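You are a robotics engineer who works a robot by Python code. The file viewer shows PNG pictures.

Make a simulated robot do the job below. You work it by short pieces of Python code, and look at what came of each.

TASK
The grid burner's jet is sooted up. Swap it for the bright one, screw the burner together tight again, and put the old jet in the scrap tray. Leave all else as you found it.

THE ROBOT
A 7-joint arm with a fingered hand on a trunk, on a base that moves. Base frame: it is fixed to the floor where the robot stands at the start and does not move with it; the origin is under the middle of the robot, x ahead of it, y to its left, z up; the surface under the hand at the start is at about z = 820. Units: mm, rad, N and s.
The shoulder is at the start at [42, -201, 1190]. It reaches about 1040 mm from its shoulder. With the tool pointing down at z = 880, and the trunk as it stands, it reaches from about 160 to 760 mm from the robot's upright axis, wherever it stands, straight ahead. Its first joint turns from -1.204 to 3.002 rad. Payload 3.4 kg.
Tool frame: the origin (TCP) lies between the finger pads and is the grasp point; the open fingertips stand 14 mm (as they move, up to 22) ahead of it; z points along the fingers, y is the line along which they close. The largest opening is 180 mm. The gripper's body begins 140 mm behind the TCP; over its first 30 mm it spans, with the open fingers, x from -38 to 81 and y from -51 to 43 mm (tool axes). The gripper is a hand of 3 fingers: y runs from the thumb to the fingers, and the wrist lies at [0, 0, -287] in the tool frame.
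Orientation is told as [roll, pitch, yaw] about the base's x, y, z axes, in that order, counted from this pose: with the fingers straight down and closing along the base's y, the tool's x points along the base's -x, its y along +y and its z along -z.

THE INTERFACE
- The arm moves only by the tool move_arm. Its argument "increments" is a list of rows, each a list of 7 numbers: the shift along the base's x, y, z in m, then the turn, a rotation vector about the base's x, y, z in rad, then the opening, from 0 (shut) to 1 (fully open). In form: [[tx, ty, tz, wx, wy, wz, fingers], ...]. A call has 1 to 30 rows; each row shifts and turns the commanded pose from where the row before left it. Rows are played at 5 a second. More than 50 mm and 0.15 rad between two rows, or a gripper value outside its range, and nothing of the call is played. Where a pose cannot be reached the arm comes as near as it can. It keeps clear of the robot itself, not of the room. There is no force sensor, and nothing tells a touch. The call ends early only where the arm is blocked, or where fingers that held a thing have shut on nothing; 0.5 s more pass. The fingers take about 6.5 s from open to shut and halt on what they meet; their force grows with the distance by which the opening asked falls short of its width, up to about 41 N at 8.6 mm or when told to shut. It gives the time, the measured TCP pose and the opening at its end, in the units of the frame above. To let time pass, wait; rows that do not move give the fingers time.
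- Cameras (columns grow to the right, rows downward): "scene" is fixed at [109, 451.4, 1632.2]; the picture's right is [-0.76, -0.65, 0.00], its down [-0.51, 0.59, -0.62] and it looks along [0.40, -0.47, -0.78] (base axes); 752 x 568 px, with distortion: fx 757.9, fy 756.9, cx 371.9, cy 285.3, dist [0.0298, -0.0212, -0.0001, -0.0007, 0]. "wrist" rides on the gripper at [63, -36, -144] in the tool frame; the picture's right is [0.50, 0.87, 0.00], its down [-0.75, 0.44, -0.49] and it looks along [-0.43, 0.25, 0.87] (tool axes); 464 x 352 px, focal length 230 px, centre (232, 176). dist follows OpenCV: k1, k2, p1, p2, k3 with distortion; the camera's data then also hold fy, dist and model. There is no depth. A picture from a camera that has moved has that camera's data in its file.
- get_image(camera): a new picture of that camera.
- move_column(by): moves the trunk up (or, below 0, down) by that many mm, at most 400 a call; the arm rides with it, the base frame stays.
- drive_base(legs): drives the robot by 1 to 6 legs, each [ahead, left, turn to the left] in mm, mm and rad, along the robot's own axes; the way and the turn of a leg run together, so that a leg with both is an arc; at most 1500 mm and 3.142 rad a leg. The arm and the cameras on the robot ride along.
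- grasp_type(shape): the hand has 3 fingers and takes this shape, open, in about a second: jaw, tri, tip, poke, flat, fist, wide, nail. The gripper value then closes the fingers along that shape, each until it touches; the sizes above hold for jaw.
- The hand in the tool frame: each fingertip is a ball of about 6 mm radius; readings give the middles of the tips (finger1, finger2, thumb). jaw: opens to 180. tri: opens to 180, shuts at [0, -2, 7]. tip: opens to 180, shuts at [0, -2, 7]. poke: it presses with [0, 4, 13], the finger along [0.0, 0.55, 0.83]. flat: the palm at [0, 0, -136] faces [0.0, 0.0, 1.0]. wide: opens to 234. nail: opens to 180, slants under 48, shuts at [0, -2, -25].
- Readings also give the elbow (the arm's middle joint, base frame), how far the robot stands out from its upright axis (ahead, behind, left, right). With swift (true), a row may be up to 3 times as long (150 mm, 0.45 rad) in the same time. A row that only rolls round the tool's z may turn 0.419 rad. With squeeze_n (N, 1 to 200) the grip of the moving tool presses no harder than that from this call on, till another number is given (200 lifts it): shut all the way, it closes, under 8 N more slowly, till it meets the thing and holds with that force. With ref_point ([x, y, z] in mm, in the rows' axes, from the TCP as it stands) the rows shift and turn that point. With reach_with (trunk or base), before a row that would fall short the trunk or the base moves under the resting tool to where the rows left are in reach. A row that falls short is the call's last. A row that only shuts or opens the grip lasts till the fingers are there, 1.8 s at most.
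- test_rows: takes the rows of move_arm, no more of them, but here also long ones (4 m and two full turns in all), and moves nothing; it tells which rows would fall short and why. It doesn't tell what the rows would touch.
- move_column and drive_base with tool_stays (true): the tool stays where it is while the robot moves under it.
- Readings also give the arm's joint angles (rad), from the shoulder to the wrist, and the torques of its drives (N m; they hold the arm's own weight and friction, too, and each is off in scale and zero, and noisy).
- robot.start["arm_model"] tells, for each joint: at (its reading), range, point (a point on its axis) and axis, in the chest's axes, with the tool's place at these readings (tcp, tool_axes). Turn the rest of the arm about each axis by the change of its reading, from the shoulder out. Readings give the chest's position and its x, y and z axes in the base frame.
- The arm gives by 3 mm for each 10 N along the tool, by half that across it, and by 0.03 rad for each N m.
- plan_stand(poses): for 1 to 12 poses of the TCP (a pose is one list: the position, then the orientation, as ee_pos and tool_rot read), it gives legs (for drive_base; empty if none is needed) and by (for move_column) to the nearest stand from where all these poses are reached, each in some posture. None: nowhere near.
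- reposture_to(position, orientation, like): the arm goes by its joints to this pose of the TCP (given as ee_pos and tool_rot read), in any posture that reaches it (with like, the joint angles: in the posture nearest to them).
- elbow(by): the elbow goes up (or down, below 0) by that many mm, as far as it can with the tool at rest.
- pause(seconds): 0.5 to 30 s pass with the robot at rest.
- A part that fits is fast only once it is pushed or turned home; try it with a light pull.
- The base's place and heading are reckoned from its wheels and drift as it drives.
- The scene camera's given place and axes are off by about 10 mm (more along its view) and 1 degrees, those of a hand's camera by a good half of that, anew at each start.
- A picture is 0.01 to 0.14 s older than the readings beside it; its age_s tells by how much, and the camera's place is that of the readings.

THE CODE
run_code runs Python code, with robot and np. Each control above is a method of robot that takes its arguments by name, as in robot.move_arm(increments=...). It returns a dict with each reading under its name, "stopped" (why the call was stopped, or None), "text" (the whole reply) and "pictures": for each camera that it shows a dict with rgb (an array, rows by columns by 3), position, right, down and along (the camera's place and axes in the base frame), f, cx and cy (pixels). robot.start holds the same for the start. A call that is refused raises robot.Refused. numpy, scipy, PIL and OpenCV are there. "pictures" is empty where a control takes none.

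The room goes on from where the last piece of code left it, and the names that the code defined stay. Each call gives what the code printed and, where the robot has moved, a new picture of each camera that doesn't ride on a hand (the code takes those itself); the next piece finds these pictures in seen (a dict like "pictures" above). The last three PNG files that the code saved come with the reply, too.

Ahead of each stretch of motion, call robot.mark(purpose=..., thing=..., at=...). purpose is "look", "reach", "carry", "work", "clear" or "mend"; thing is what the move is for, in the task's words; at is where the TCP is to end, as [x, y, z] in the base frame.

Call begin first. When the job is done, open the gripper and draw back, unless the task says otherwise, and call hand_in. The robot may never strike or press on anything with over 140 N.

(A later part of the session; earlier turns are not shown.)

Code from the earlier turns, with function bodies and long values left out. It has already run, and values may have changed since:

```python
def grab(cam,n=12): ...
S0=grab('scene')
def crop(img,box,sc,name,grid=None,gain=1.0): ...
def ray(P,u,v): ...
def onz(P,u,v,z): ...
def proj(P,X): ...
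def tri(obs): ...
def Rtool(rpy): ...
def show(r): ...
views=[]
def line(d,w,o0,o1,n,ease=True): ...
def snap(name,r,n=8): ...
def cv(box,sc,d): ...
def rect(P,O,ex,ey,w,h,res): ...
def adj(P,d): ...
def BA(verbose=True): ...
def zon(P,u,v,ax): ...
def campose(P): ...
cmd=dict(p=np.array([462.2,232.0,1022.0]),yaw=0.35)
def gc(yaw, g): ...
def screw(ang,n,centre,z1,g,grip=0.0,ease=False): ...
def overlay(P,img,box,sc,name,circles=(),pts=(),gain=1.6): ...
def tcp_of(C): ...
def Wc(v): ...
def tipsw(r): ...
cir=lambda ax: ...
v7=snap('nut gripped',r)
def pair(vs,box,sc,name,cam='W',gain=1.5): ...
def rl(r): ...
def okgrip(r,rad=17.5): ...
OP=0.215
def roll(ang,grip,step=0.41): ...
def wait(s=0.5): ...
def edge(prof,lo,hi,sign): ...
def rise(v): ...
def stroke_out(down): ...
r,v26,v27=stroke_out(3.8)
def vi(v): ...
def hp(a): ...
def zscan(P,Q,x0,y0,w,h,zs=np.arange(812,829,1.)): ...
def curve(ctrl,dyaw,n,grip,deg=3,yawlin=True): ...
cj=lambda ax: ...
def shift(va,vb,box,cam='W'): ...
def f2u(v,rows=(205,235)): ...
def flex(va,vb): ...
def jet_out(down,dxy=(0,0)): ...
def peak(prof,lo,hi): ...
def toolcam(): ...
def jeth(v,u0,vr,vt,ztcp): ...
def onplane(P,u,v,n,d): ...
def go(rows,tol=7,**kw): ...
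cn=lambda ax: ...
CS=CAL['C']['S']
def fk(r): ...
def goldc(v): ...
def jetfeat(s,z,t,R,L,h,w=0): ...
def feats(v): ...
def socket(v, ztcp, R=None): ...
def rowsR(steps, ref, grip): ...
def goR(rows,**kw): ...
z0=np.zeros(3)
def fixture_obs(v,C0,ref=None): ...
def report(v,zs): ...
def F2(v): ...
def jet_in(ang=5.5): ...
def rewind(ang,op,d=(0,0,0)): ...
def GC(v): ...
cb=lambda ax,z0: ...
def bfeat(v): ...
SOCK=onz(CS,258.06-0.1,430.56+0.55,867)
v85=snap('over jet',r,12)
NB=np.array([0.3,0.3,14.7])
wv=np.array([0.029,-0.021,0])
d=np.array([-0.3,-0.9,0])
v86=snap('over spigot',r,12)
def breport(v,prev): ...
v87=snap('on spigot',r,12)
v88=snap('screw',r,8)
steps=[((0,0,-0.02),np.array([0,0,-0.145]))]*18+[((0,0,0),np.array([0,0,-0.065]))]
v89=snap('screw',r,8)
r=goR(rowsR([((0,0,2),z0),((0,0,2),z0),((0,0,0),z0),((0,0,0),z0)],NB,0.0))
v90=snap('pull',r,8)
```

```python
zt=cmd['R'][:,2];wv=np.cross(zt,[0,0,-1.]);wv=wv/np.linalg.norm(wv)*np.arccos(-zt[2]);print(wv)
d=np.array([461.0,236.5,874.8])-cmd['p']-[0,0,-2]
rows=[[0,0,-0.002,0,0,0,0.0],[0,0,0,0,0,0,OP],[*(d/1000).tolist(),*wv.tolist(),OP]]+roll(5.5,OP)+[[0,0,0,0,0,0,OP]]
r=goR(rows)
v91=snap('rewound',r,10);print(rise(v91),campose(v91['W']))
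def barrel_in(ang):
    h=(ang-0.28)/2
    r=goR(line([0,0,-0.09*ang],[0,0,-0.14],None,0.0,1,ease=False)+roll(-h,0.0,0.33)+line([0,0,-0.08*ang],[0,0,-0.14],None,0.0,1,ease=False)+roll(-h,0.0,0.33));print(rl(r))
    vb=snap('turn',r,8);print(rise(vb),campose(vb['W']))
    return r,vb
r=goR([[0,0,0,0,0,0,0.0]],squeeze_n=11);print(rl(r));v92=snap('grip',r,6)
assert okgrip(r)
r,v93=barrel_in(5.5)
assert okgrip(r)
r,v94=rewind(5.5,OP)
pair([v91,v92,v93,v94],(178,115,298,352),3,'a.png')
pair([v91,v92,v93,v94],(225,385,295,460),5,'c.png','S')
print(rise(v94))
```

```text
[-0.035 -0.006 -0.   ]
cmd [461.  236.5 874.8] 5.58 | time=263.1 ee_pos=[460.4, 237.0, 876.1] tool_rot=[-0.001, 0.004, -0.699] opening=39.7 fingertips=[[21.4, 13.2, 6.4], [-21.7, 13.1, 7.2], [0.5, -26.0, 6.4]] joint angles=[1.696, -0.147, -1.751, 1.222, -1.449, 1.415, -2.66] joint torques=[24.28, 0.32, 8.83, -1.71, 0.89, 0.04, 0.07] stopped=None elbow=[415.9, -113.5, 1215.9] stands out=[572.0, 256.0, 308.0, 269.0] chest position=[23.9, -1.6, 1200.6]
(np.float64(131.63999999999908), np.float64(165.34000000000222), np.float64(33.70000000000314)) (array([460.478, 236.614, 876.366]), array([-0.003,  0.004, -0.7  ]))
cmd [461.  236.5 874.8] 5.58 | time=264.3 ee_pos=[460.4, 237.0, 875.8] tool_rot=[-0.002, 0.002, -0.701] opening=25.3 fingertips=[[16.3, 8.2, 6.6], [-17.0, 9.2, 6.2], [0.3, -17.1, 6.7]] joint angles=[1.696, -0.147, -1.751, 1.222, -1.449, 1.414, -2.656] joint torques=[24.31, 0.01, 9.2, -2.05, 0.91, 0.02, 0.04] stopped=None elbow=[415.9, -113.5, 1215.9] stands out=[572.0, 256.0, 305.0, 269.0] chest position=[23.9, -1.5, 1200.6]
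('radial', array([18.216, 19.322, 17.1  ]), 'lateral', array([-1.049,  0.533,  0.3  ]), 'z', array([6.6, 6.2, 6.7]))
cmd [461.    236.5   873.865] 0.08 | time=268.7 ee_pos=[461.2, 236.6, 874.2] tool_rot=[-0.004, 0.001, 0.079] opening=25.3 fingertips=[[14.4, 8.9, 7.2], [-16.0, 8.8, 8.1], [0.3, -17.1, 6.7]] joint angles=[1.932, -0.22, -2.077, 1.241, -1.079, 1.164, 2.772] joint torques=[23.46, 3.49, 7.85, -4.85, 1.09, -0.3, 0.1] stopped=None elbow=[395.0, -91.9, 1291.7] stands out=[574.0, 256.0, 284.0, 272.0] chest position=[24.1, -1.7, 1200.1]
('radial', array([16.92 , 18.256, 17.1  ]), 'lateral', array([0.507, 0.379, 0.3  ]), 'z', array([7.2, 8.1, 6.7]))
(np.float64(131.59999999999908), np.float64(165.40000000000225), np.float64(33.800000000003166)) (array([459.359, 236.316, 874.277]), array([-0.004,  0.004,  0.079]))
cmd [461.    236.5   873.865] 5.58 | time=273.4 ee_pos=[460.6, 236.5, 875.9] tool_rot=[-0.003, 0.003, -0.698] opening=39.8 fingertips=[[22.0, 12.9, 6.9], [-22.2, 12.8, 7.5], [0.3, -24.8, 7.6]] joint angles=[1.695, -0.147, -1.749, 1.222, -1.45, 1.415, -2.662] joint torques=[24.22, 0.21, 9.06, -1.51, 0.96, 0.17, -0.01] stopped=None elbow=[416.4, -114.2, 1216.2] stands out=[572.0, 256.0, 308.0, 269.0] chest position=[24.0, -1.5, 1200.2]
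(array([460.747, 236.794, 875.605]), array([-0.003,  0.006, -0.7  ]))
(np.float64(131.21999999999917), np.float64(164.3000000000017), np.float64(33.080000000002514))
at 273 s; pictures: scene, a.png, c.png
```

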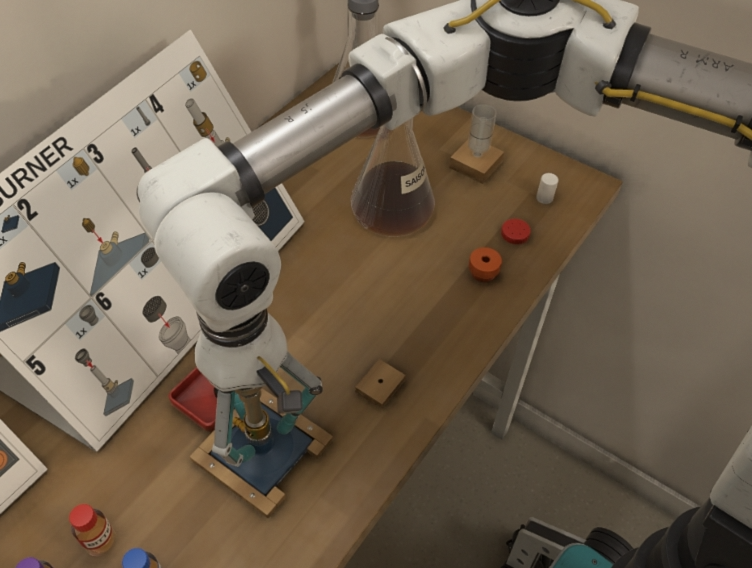

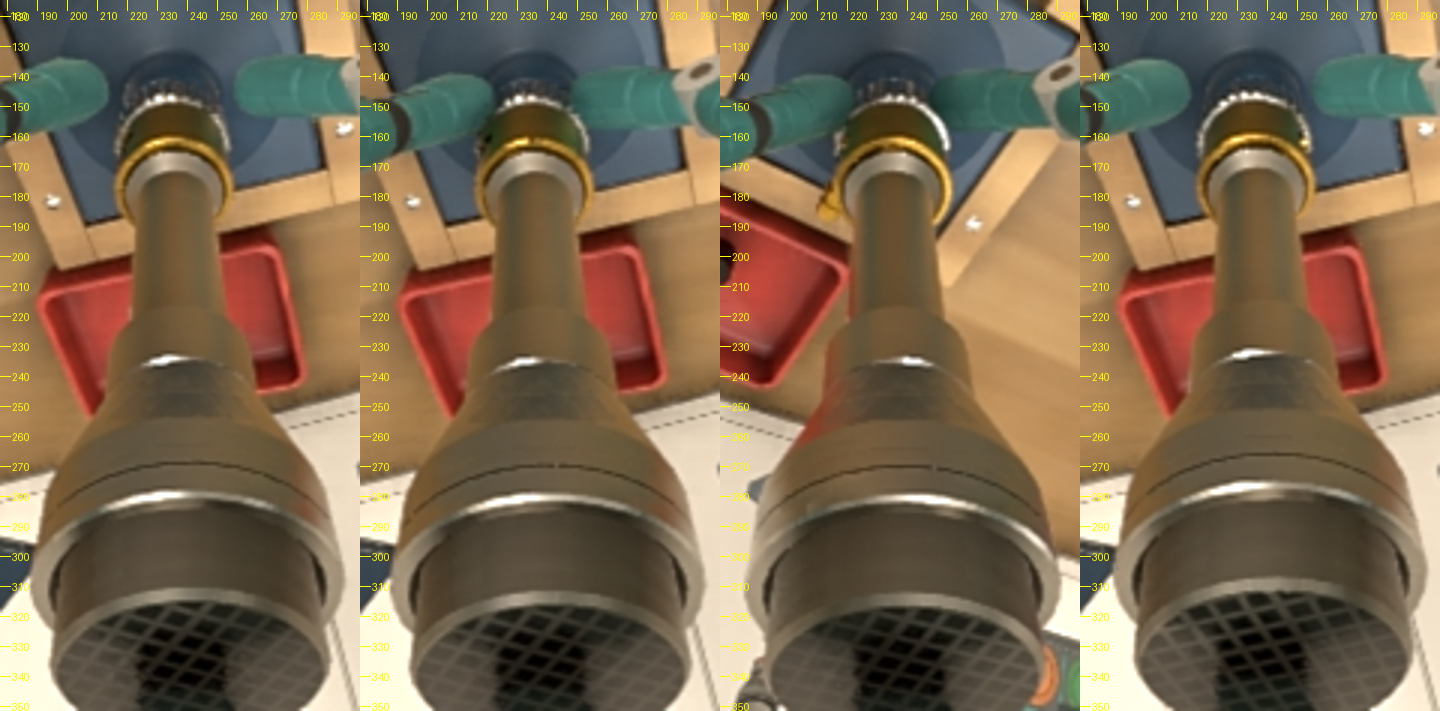

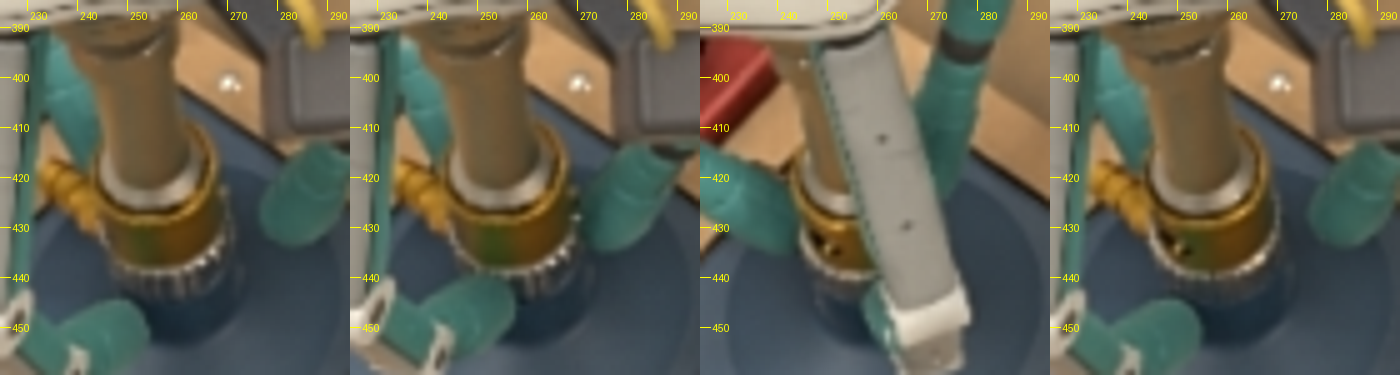

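```python
r=goR([[0,0,-0.0022,0,0,0,OP],[0,0,0,0,0,0,OP],[0,0,0,0,0,0,0.0]],squeeze_n=11);print(rl(r));v95=snap('grip',r,6)
assert okgrip(r)
r,v96=barrel_in(4.4)
assert okgrip(r) and r['joint torques'][6]<0.17
r=goR(roll(-1.1,0.0,0.2));print(rl(r));v97=snap('turn',r,8)
pair([v95,v96,v97],(178,115,298,352),4,'a.png')
pair([v95,v96,v97],(225,385,295,460),6,'c.png','S')
print(rise(v97),shift(v95,v97,(262,130,305,165)))
```

```text
cmd [461.    236.5   871.665] 5.58 | time=275.2 ee_pos=[461.1, 236.6, 873.0] tool_rot=[-0.005, 0.004, -0.702] opening=25.4 fingertips=[[16.2, 8.8, 6.8], [-16.7, 8.7, 7.5], [0.1, -17.4, 7.3]] joint angles=[1.691, -0.147, -1.752, 1.218, -1.452, 1.412, -2.662] joint torques=[24.39, 0.53, 8.72, -1.54, 0.81, 0.11, 0.03] stopped=None elbow=[419.6, -111.8, 1214.5] stands out=[573.0, 256.0, 304.0, 269.0] chest position=[24.0, -1.5, 1200.2]
('radial', array([18.429, 18.812, 17.4  ]), 'lateral', array([-0.479,  0.816,  0.1  ]), 'z', array([6.8, 7.5, 7.3]))
cmd [461.    236.5   870.917] 1.18 | time=278.9 ee_pos=[461.0, 237.2, 872.2] tool_rot=[-0.004, 0.002, 1.186] opening=25.1 fingertips=[[14.3, 8.1, 6.7], [-16.7, 8.7, 7.5], [0.1, -17.4, 7.3]] joint angles=[1.848, -0.188, -1.969, 1.234, -1.22, 1.243, 1.707] joint torques=[24.63, 1.91, 8.32, -4.56, 1.17, 0.28, 0.07] stopped=None elbow=[408.9, -99.1, 1265.8] stands out=[572.0, 256.0, 307.0, 270.0] chest position=[24.3, -1.2, 1200.5]
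('radial', array([16.434, 18.812, 17.4  ]), 'lateral', array([-0.135,  0.816,  0.1  ]), 'z', array([6.7, 7.5, 7.3]))
(np.float64(131.67999999999907), np.float64(166.42000000000277), np.float64(34.740000000003704)) (array([459.631, 235.465, 871.506]), array([-0.005,  0.003,  1.184]))
cmd [461.    236.5   870.917] 0.08 | time=281.1 ee_pos=[460.5, 237.1, 872.0] tool_rot=[-0.002, 0.005, 0.086] opening=25.1 fingertips=[[14.3, 8.1, 6.7], [-16.7, 8.7, 7.5], [0.1, -17.4, 7.3]] joint angles=[1.906, -0.211, -2.053, 1.236, -1.114, 1.182, 2.773] joint torques=[24.33, 3.57, 9.01, -4.31, 1.22, 0.19, 0.06] stopped=None elbow=[400.3, -93.7, 1284.0] stands out=[574.0, 256.0, 284.0, 271.0] chest position=[24.3, -1.2, 1200.5]
('radial', array([16.434, 18.812, 17.4  ]), 'lateral', array([-0.135,  0.816,  0.1  ]), 'z', array([6.7, 7.5, 7.3]))
(np.float64(132.63999999999888), np.float64(166.36000000000274), np.float64(33.720000000003864)) (array([-0.5,  1. ]), 0.79)
at 281 s; pictures: scene, a.png, c.png
```

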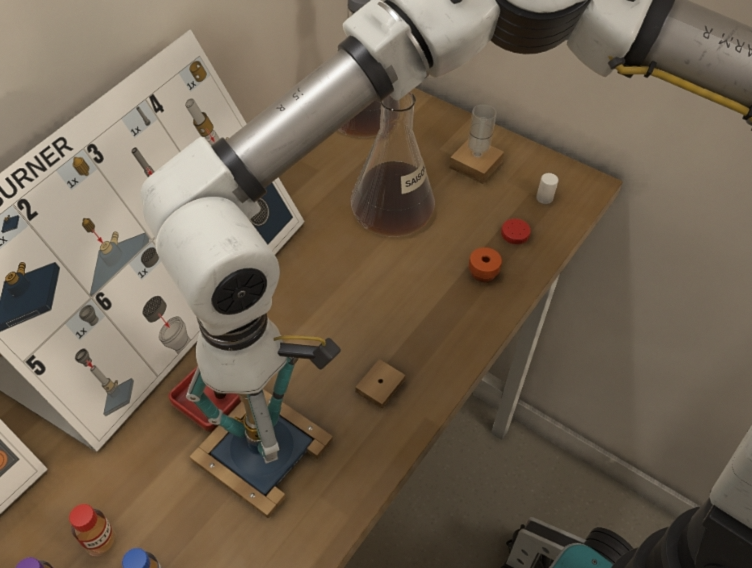

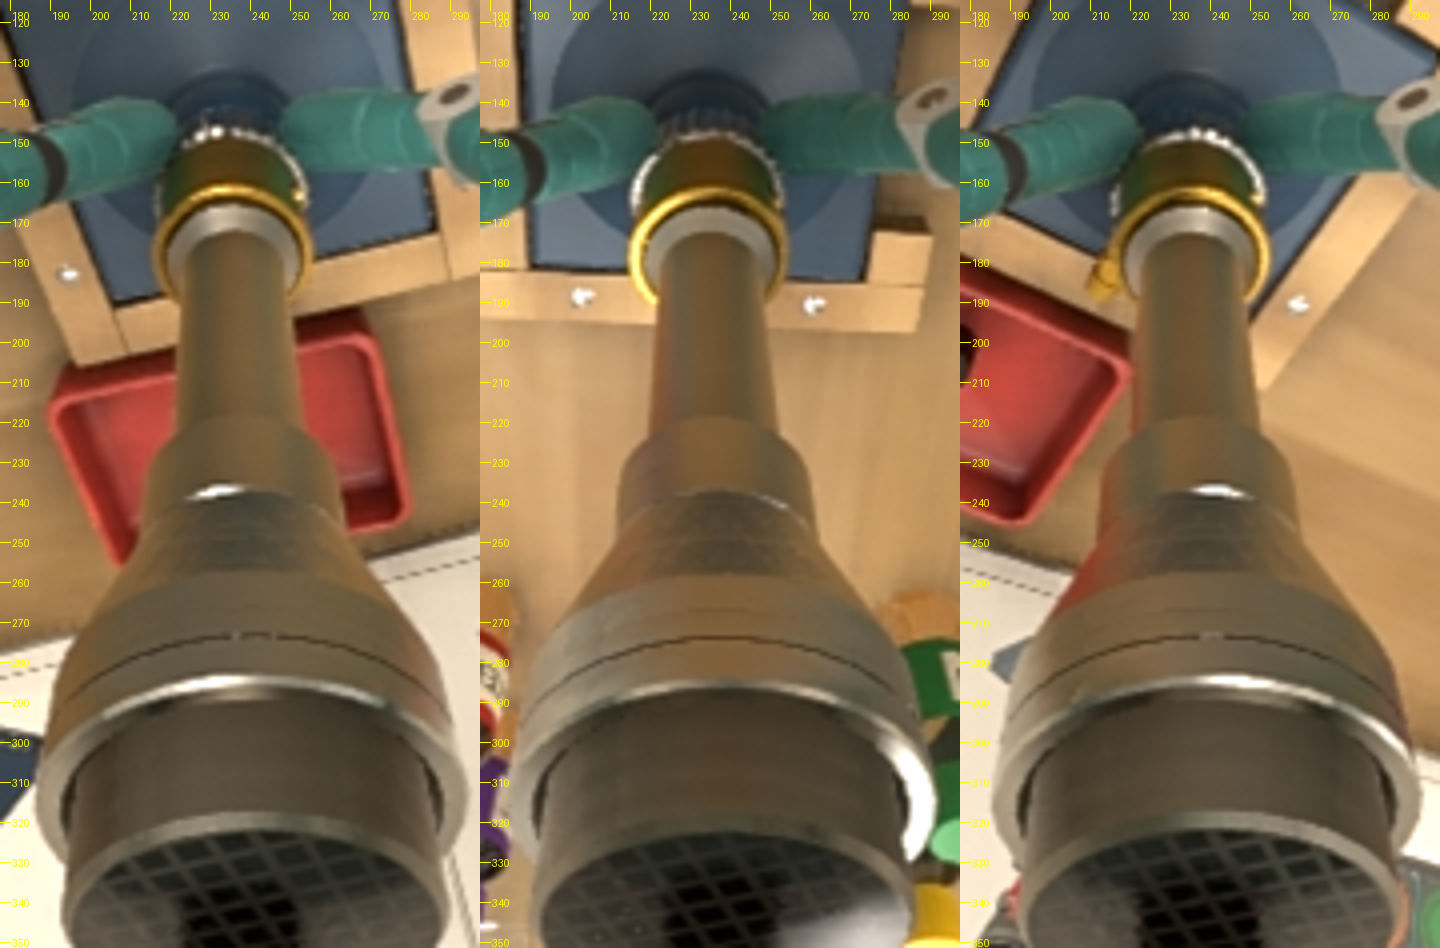

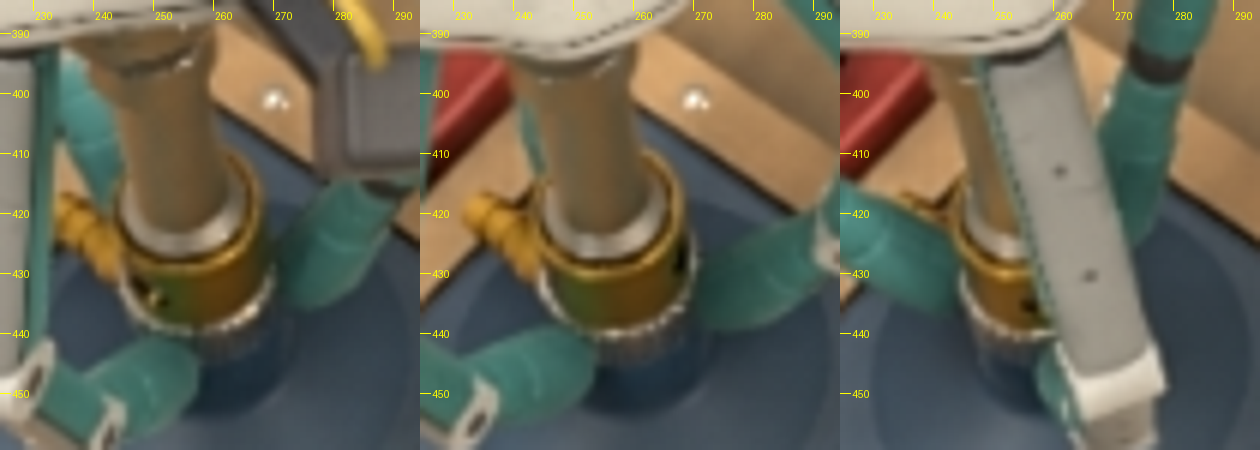

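```python
robot.mark(purpose='work',thing='burner barrel',at=[461,236.5,871])
r,v98=rewind(5.5,OP)
r=goR([[0,0,0,0,0,0,0.0]],squeeze_n=11);print(rl(r),okgrip(r))
v99=snap('regrip',r,8)
if okgrip(r):
    r,v100=barrel_in(1.9)
    pair([v98,v99,v100],(178,115,298,352),3,'a.png')
    pair([v98,v99,v100,dict(S=S0) if isinstance(S0,dict) and 'rgb' in S0 else v7],(225,385,295,460),5,'b.png',cam='S')
```

```text
cmd [461.    236.5   870.917] 5.58 | time=286.3 ee_pos=[460.4, 236.4, 872.6] tool_rot=[-0.003, 0.006, -0.697] opening=38.9 fingertips=[[21.2, 13.3, 7.0], [-21.4, 11.9, 7.2], [0.4, -26.3, 7.1]] joint angles=[1.693, -0.147, -1.756, 1.218, -1.449, 1.41, -2.665] joint torques=[23.29, -0.41, 8.58, -2.37, 0.8, 0.01, -0.03] stopped=None elbow=[415.4, -113.2, 1216.5] stands out=[573.0, 256.0, 308.0, 269.0] chest position=[23.9, -1.5, 1200.6]
(array([461.542, 234.342, 872.777]), array([-0.003,  0.005, -0.698]))
cmd [461.    236.5   870.917] 5.58 | time=287.7 ee_pos=[461.5, 237.1, 872.0] tool_rot=[-0.004, 0.006, -0.698] opening=25.1 fingertips=[[16.9, 10.0, 6.7], [-15.2, 8.5, 7.1], [0.4, -18.4, 7.1]] joint angles=[1.691, -0.148, -1.756, 1.216, -1.45, 1.408, -2.665] joint torques=[24.43, -0.09, 8.89, -2.52, 0.69, 0.05, 0.01] stopped=None elbow=[415.5, -108.0, 1214.9] stands out=[573.0, 256.0, 305.0, 269.0] chest position=[23.9, -1.5, 1200.6]
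('radial', array([19.635, 17.413, 18.4  ]), 'lateral', array([0.21 , 0.239, 0.4  ]), 'z', array([6.7, 7.1, 7.1])) True
cmd [461.    236.5   870.594] 3.68 | time=289.9 ee_pos=[460.4, 237.1, 872.4] tool_rot=[-0.002, 0.001, -2.596] opening=24.7 fingertips=[[16.9, 10.0, 6.7], [-15.2, 8.5, 7.1], [0.4, -18.4, 7.1]] joint angles=[1.742, -0.157, -1.826, 1.225, -1.379, 1.349, -0.77] joint torques=[24.93, 2.02, 8.12, -3.02, 0.39, 0.14, 0.17] stopped=None elbow=[415.7, -106.7, 1229.8] stands out=[571.0, 256.0, 326.0, 269.0] chest position=[23.7, -1.3, 1200.7]
('radial', array([19.635, 17.413, 18.4  ]), 'lateral', array([0.21 , 0.239, 0.4  ]), 'z', array([6.7, 7.1, 7.1]))
(np.float64(131.27999999999915), np.float64(165.44000000000227), np.float64(34.16000000000312)) (array([460.952, 238.25 , 871.151]), array([-0.005,  0.003, -2.595]))
at 290 s; pictures: scene, a.png, b.png
```

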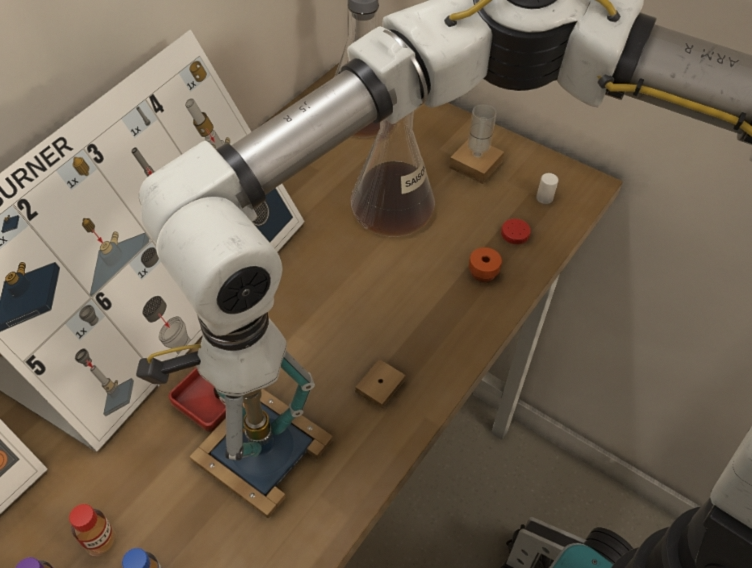

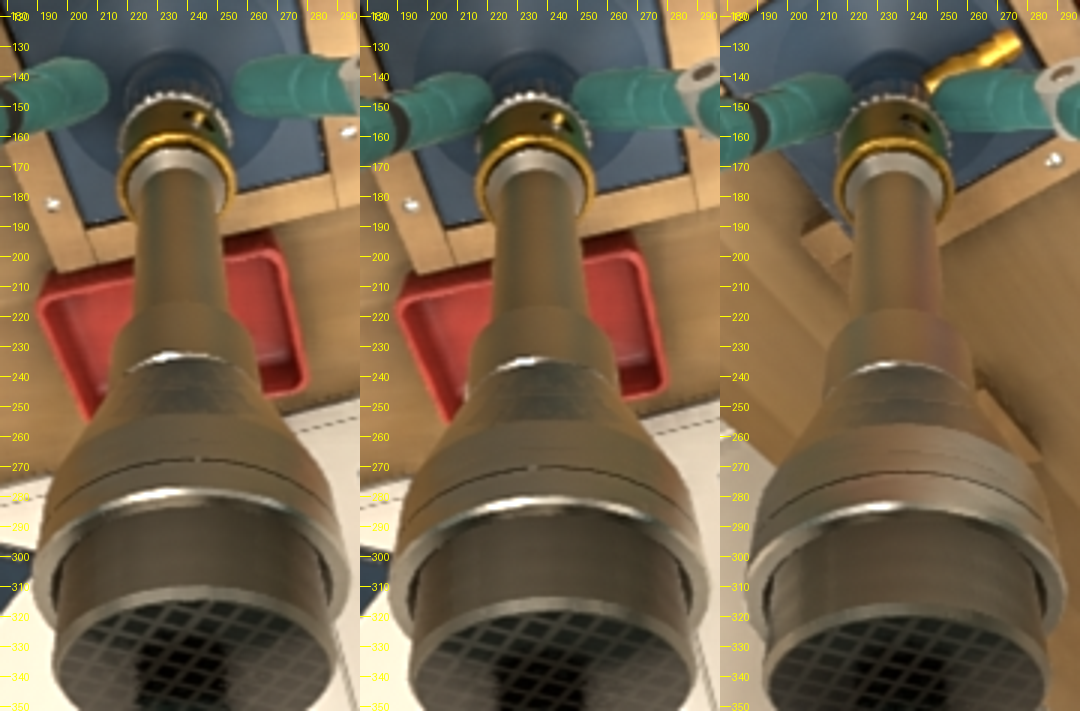

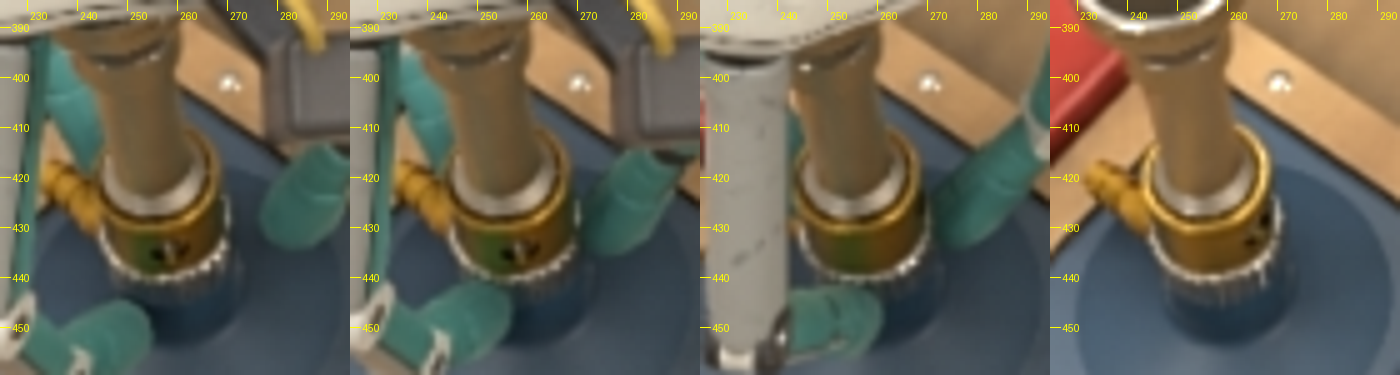

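```python
r,v101=barrel_in(0.9)
pair([v99,v100,v101],(178,115,298,352),3,'a.png')
pair([v99,v100,v101,dict(S=S0)],(225,385,295,460),5,'b.png',cam='S')
```

```text
cmd [461.    236.5   870.441] 2.78 | time=291.3 ee_pos=[462.6, 238.0, 871.7] tool_rot=[-0.002, 0.005, 2.789] opening=24.9 fingertips=[[16.3, 3.6, 6.3], [-14.4, 13.2, 7.0], [-0.4, -16.4, 7.5]] joint angles=[1.768, -0.162, -1.859, 1.227, -1.349, 1.325, 0.127] joint torques=[22.89, 0.79, 9.35, -2.54, 1.63, 0.18, 0.32] stopped=None elbow=[413.3, -107.0, 1236.3] stands out=[571.0, 256.0, 307.0, 269.0] chest position=[24.3, -1.1, 1200.7]
('radial', array([15.916, 19.07 , 16.4  ]), 'lateral', array([-5.032, -4.231, -0.4  ]), 'z', array([6.3, 7. , 7.5]))
(np.float64(134.81999999999846), np.float64(167.32000000000323), np.float64(32.500000000004775)) (array([463.517, 236.624, 872.187]), array([-0.004,  0.008,  2.788]))
at 291 s; pictures: scene, a.png, b.png
```

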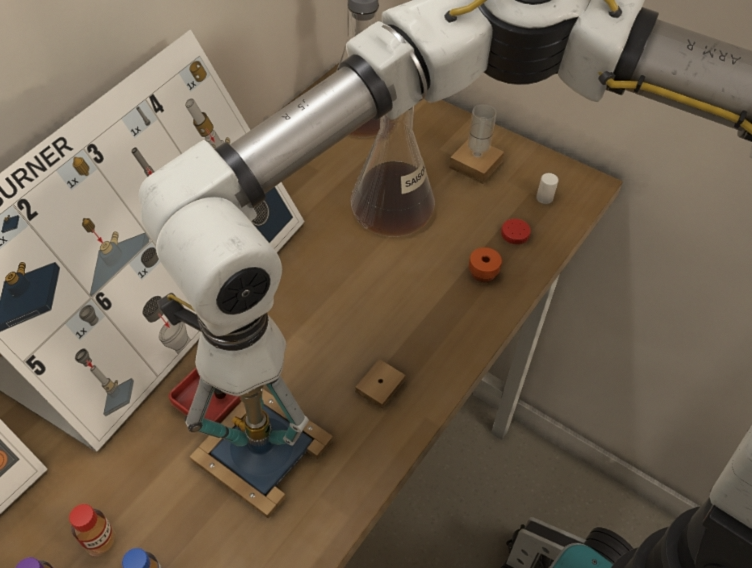

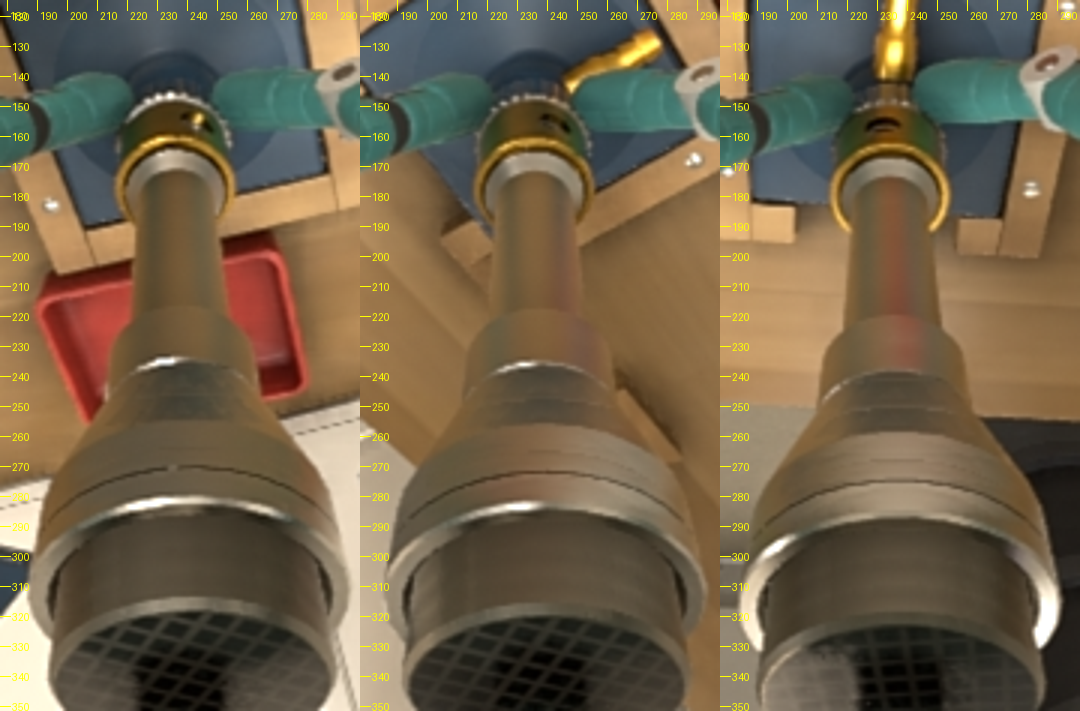

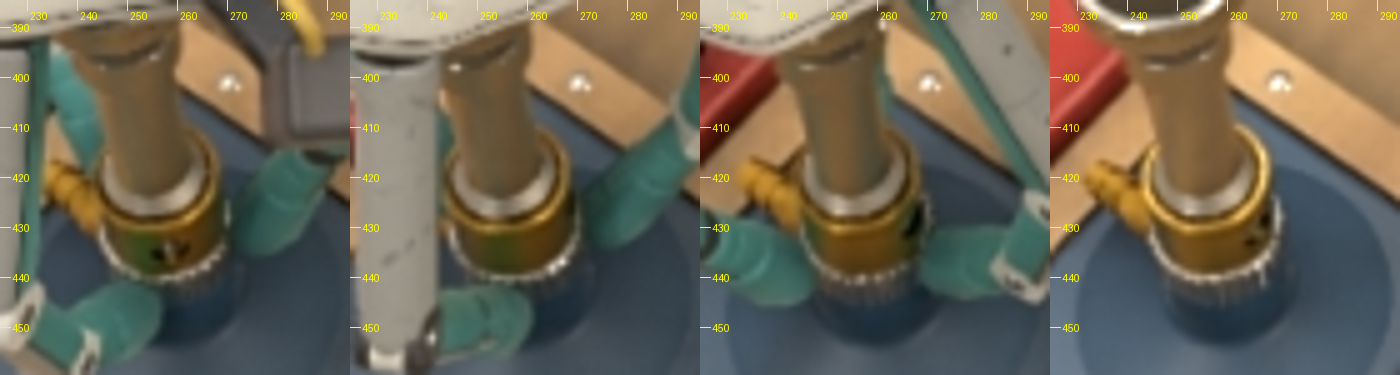

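```python
import cv2
from PIL import Image
def rect(v,z=992,c=(461,236.5),half=22,res=10):
    W=v['W']
    xs=np.arange(-half,half,1/res)
    X,Y=np.meshgrid(xs,-xs)
    P=np.stack([X+c[0],Y+c[1],np.full_like(X,z)],-1)-np.array(W['position'])
    a=P@np.array(W['along']);u=W['cx']+W['f']*(P@np.array(W['right']))/a;w=W['cy']+W['f']*(P@np.array(W['down']))/a
    I=cv2.remap(np.asarray(W['rgb'],np.float32),u.astype(np.float32),w.astype(np.float32),cv2.INTER_CUBIC)
    return I,(w<350)
print([ (i,v['name'],np.round(v['r']['tool_rot'][2],2),v['r']['ee_pos'][2],v['r']['time']) for i,v in enumerate(views[:16])])
ims=[]
for v in (v7,v99,v100,v101):
    I,m=rect(v);ims.append(np.clip(I*2.2,0,255).astype(np.uint8))
Image.fromarray(np.hstack(ims)).save('a.png')
```

```text
[(0, 'start', np.float64(0.0), 1182.1, 0.0), (1, 'above', np.float64(0.35), 1022.1, 4.3), (2, 'round tube', np.float64(0.35), 919.4, 7.5), (3, 'gripped', np.float64(0.35), 918.2, 9.5), (4, 'turn1', np.float64(1.8), 921.1, 12.1), (5, 'released', np.float64(1.8), 919.7, 14.7), (6, 'at nut', np.float64(0.2), 871.1, 18.6), (7, 'nut gripped', np.float64(0.2), 870.7, 20.1), (8, 'nut turn', np.float64(0.2), 870.7, 20.1), (9, 'nut turn', np.float64(0.59), 870.8, 22.3), (10, 'nut turn', np.float64(0.95), 869.8, 24.3), (11, 'released', np.float64(0.95), 871.5, 26.4), (12, 'nut gripped', np.float64(0.95), 870.5, 27.9), (13, 'nut turn', np.float64(1.85), 870.6, 29.9), (14, 'nut turn', np.float64(-2.48), 870.9, 33.3), (15, 'nut turn', np.float64(-0.53), 871.3, 36.6)]
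at 291 s; pictures: a.png
```

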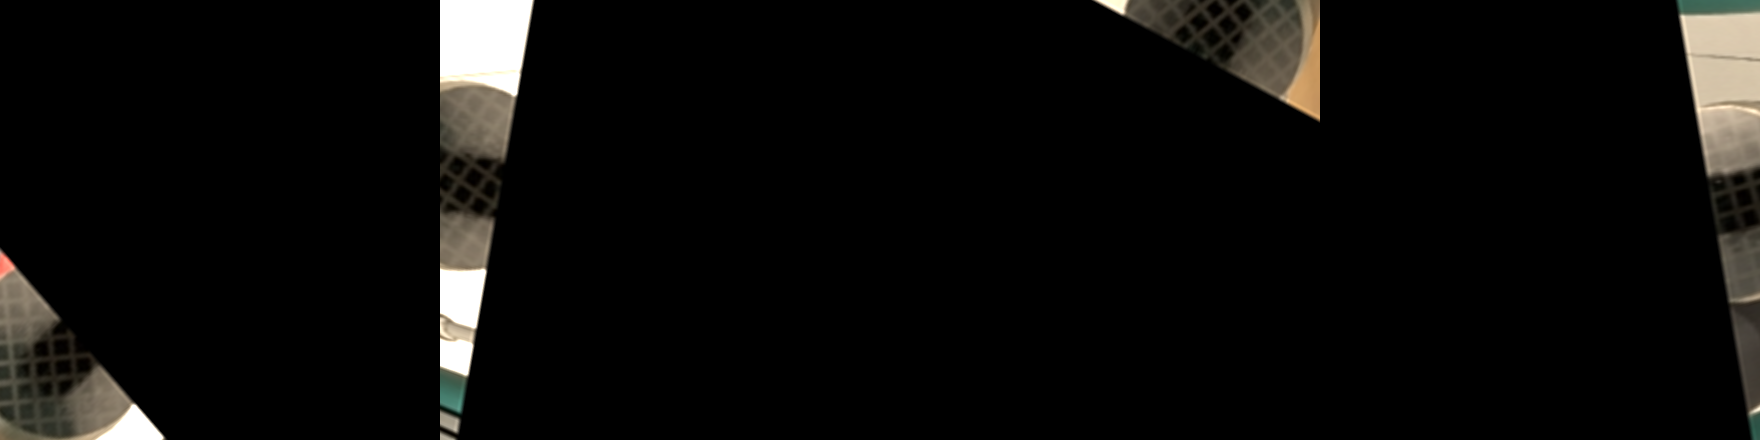

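```python
def gridang(v,show=None):
    W=v['W'];z=W['position'][2]-(v['r']['ee_pos'][2]+144-983.5)
    I,m=rect(v,z=z,c=v['r']['ee_pos'][:2],half=16,res=12)
    G=I.mean(2);G=np.log(G+8);H=cv2.GaussianBlur(G,(0,0),2)-cv2.GaussianBlur(G,(0,0),10)
    n=G.shape[0];xs=(np.arange(n)-n/2)/12;X,Y=np.meshgrid(xs,-xs)
    mm=cv2.erode(m.astype(np.uint8),np.ones((31,31)))>0
    w=(np.hypot(X,Y)<10.5)&mm
    best=[]
    Xw,Yw,Hw=X[w][::3],Y[w][::3],H[w][::3]
    for a in np.radians(np.arange(-45,45,0.5)):
        sc=0;pp=0
        for p in np.arange(2.2,3.6,0.05):
            s=abs((Hw*np.exp(2j*np.pi*(Xw*np.cos(a)+Yw*np.sin(a))/p)).sum())+abs((Hw*np.exp(2j*np.pi*(-Xw*np.sin(a)+Yw*np.cos(a))/p)).sum())
            if s>sc: sc,pp=s,p
        best.append((sc,np.degrees(a),pp))
    b=max(best)
    if show is not None: show.append(np.clip(I*2.2,0,255).astype(np.uint8))
    return round(b[1],1),round(b[2],2),round(b[0],1)
ims=[]
for v in (views[6],views[7],views[9],views[10],views[11],v99,v100,v101):
    print(v['name'],v['r']['tool_rot'][2],v['r']['joint torques'][6],gridang(v,ims),rl(v['r'])[3])
Image.fromarray(np.vstack([np.hstack(ims[:4]),np.hstack(ims[4:])])).save('a.png')
```

```text
code83:4: RuntimeWarning: invalid value encountered in log
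  G=I.mean(2);G=np.log(G+8);H=cv2.GaussianBlur(G,(0,0),2)-cv2.GaussianBlur(G,(0,0),10)
at nut 0.198 0.02 (np.float64(44.5), 0, 0) [ 0.303  0.699 -0.2  ]
nut gripped 0.199 0.01 (np.float64(44.5), 0, 0) [ 0.29  -0.481 -0.2  ]
nut turn 0.589 -0.19 (np.float64(44.5), 0, 0) [ 0.897  1.678 -0.4  ]
nut turn 0.948 -0.05 (np.float64(44.5), 0, 0) [-21.657 -30.646   0.   ]
released 0.948 0.01 (np.float64(44.5), 0, 0) [ 0.1 -0.1  0. ]
regrip -0.698 0.01 (np.float64(44.5), 0, 0) [0.21  0.239 0.4  ]
turn -2.596 0.17 (np.float64(44.5), 0, 0) [0.21  0.239 0.4  ]
turn 2.789 0.32 (np.float64(44.5), 0, 0) [-5.032 -4.231 -0.4  ]
at 291 s; pictures: a.png
```

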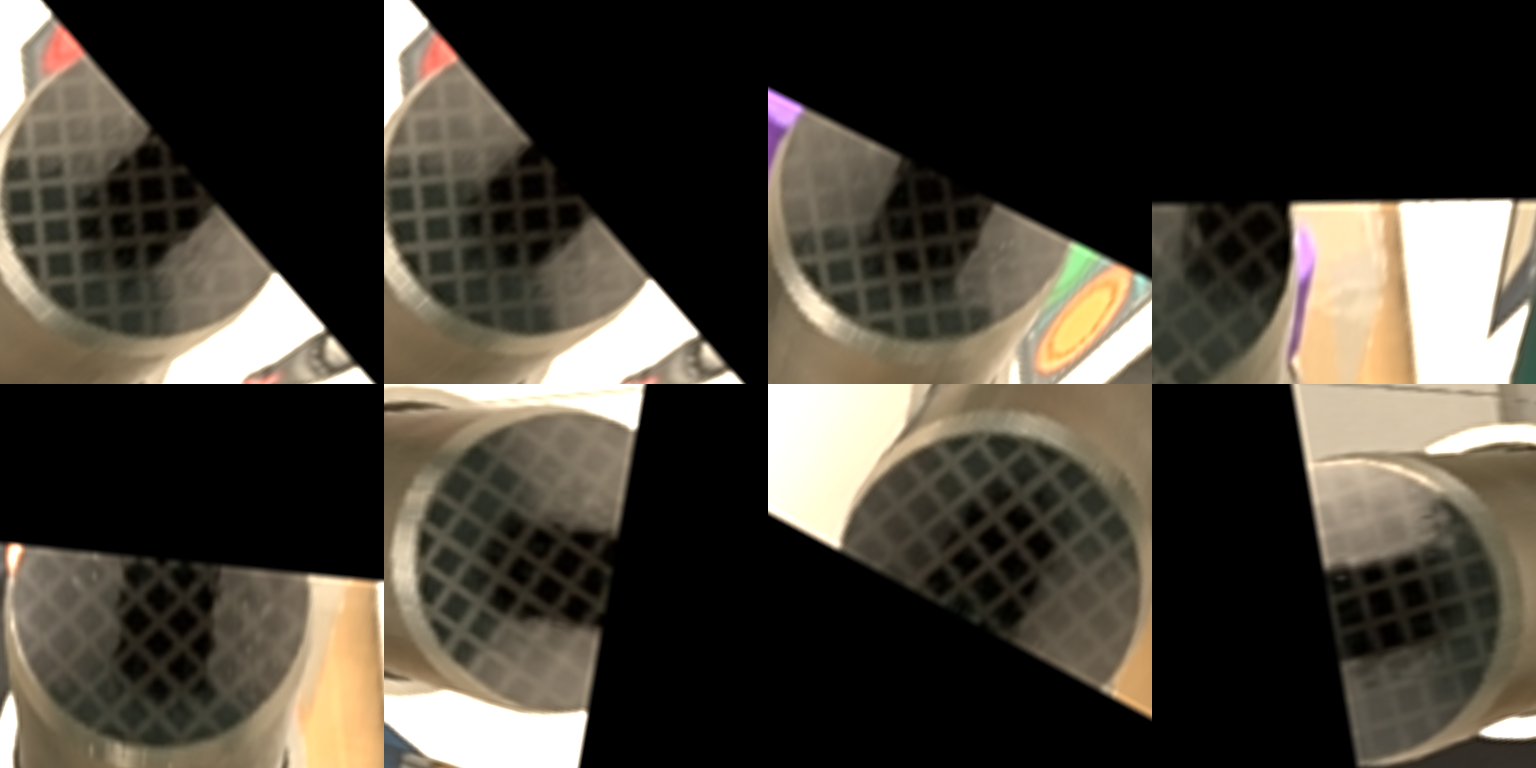

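```python
def gridang(v,show=None):
    W=v['W'];z=W['position'][2]-(v['r']['ee_pos'][2]+144-981.5)
    I,m=rect(v,z=z,c=v['r']['ee_pos'][:2],half=16,res=10)
    G=np.clip(I.mean(2),0,None);G=np.log(G+8);H=cv2.GaussianBlur(G,(0,0),2)-cv2.GaussianBlur(G,(0,0),9)
    n=G.shape[0];xs=(np.arange(n)-n/2)/10;X,Y=np.meshgrid(xs,-xs)
    mm=cv2.erode(m.astype(np.uint8),np.ones((27,27)))>0
    w=(np.hypot(X,Y)<11)&mm
    Xw,Yw,Hw=X[w][::3],Y[w][::3],H[w][::3]
    out=[]
    for off in (0,90):
        best=(0,0,0)
        for ad in np.arange(-45,45,0.25):
            a=np.radians(ad+off);t=Xw*np.cos(a)+Yw*np.sin(a)
            for p in np.arange(2.7,3.4,0.1):
                s=abs((Hw*np.exp(2j*np.pi*t/p)).sum())
                if s>best[0]: best=(s,ad,p)
        out.append(np.round(best,2).tolist())
    return out,(out[0][1]+out[1][1])/2
for v in (views[6],views[7],views[9],v99,v101):
    print(v['name'],v['r']['tool_rot'][2],gridang(v))
```

```text
at nut 0.198 ([[456.39, 5.25, 2.9], [447.31, 4.75, 2.9]], 5.0)
nut gripped 0.199 ([[379.51, 5.75, 2.9], [383.7, 5.5, 3.0]], 5.625)
nut turn 0.589 ([[346.5, 8.75, 3.0], [370.39, 8.5, 3.0]], 8.625)
regrip -0.698 ([[602.47, -34.25, 2.9], [523.71, -35.25, 2.9]], -34.75)
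turn 2.789 ([[354.93, 16.75, 3.0], [307.93, 18.0, 3.0]], 17.375)
at 291 s; pictures: none, as the robot has not moved
```

```python
robot.mark(purpose='work',thing='burner barrel',at=[461,236.5,871])
r=goR([[0,0,0,0,0,0,0.19]]);print(rl(r))
v102=snap('open',r,10);print(campose(v102['W']),gridang(v102))
r=goR([[0,0,0,0,0,0,0.0]],squeeze_n=20);print(rl(r),okgrip(r))
v103=snap('regrip20',r,10);print(campose(v103['W']),gridang(v103),rise(v103))
pair([v7,v102,v103],(178,115,298,352),3,'a.png')
pair([v101,v102,v103,dict(S=S0)],(225,385,295,460),5,'b.png',cam='S')
```

```text
cmd [461.    236.5   870.441] 2.78 | time=293.0 ee_pos=[461.1, 236.5, 872.3] tool_rot=[-0.003, 0.002, 2.787] opening=34.1 fingertips=[[20.0, 11.0, 6.6], [-19.7, 12.1, 6.8], [-0.1, -22.7, 6.8]] joint angles=[1.766, -0.164, -1.859, 1.229, -1.347, 1.325, 0.129] joint torques=[23.45, 1.34, 8.34, -3.33, 0.81, 0.13, -0.01] stopped=None elbow=[410.3, -106.3, 1237.4] stands out=[571.0, 256.0, 310.0, 269.0] chest position=[23.8, -1.5, 1200.7]
('radial', array([22.82, 23.11, 22.7 ]), 'lateral', array([-0.474, -0.629, -0.1  ]), 'z', array([6.6, 6.8, 6.8]))
(array([460.723, 237.12 , 870.919]), array([-0.003,  0.006,  2.786])) ([[459.38, 15.5, 3.0], [460.64, 16.0, 3.0]], 15.75)
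cmd [461.    236.5   870.441] 2.78 | time=294.5 ee_pos=[461.3, 237.9, 871.7] tool_rot=[-0.002, 0.002, 2.786] opening=27.2 fingertips=[[14.8, 8.6, 5.7], [-14.8, 8.3, 6.3], [-0.2, -17.0, 6.2]] joint angles=[1.766, -0.164, -1.861, 1.227, -1.347, 1.325, 0.131] joint torques=[24.22, 0.35, 8.6, -2.3, 1.07, 0.39, 0.06] stopped=None elbow=[410.3, -106.3, 1237.4] stands out=[571.0, 256.0, 308.0, 269.0] chest position=[24.2, -1.2, 1200.7]
('radial', array([17.117, 16.967, 17.   ]), 'lateral', array([ 0.048,  0.212, -0.2  ]), 'z', array([5.7, 6.3, 6.2])) True
(array([461.228, 237.446, 870.439]), array([-0.002,  0.003,  2.785])) ([[373.26, 15.75, 3.1], [342.48, 16.0, 3.1]], 15.875) (np.float64(133.75999999999866), np.float64(166.32000000000272), np.float64(32.56000000000407))
at 294 s; pictures: scene, a.png, b.png
```

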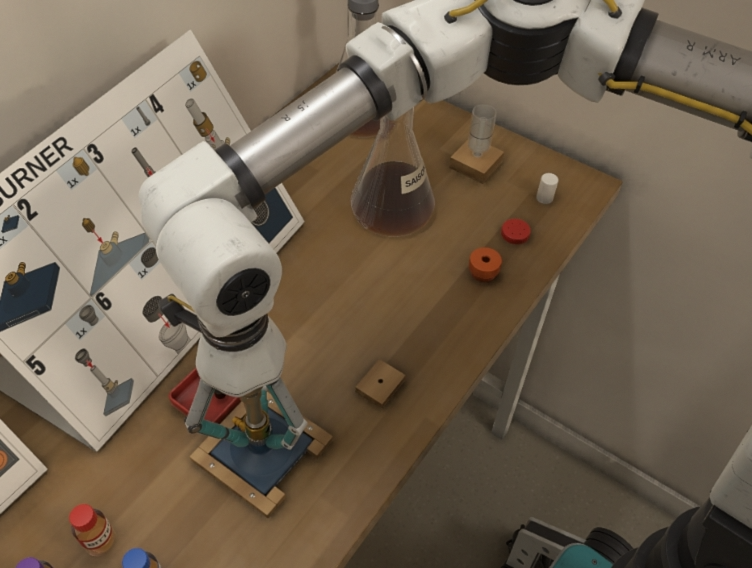

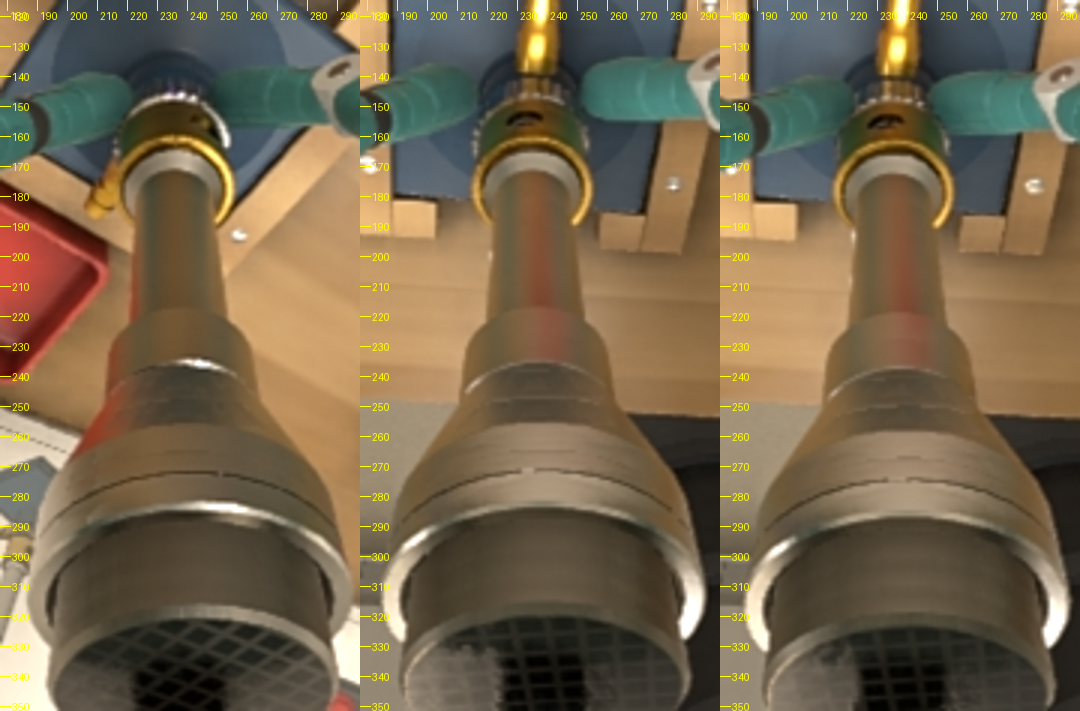

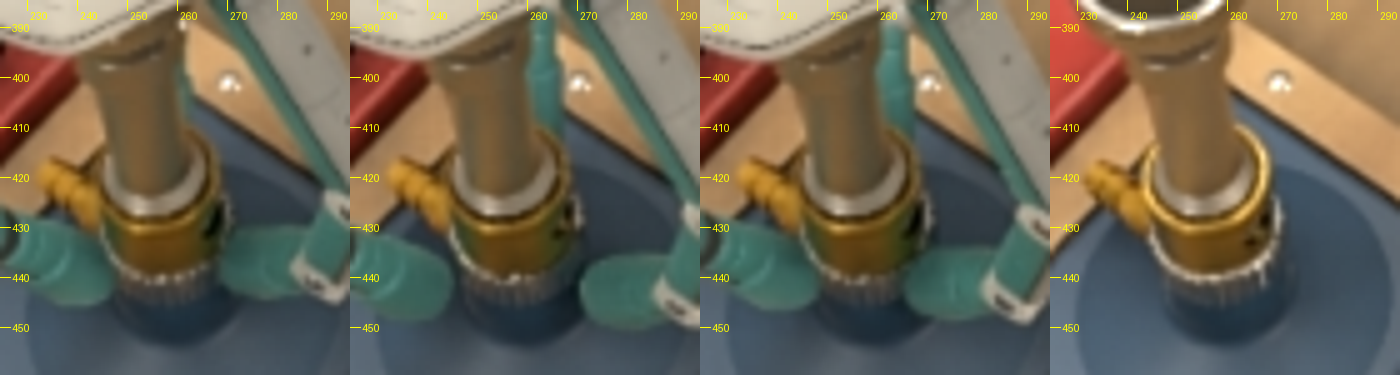

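```python
r=goR(roll(-0.33,0.0,0.085));print(rl(r))
v104=snap('tighten',r,10);print(campose(v104['W']),gridang(v104),rise(v104))
pair([v103,v104],(178,115,298,352),3,'a.png')
pair([v103,v104,dict(S=S0)],(225,385,295,460),5,'b.png',cam='S')
```

```text
cmd [461.    236.5   870.441] 2.45 | time=295.8 ee_pos=[461.1, 238.4, 871.1] tool_rot=[-0.001, 0.004, 2.462] opening=26.7 fingertips=[[17.2, 5.0, 6.1], [-11.9, 12.5, 5.8], [-0.2, -17.0, 6.2]] joint angles=[1.777, -0.169, -1.874, 1.227, -1.33, 1.316, 0.454] joint torques=[24.61, 2.09, 7.69, -3.96, 0.82, 0.9, 0.23] stopped=None elbow=[407.9, -103.9, 1241.6] stands out=[571.0, 256.0, 300.0, 269.0] chest position=[24.9, 0.8, 1199.6]
('radial', array([17.395, 16.555, 17.   ]), 'lateral', array([-4.27 , -4.875, -0.2  ]), 'z', array([6.1, 5.8, 6.2]))
(array([460.385, 237.441, 869.295]), array([-0.   ,  0.005,  2.46 ])) ([[408.14, 16.5, 3.0], [322.35, 16.0, 2.9]], 16.25) (np.float64(133.4199999999987), np.float64(164.58000000000183), np.float64(31.160000000003123))
at 296 s; pictures: scene, a.png, b.png
```

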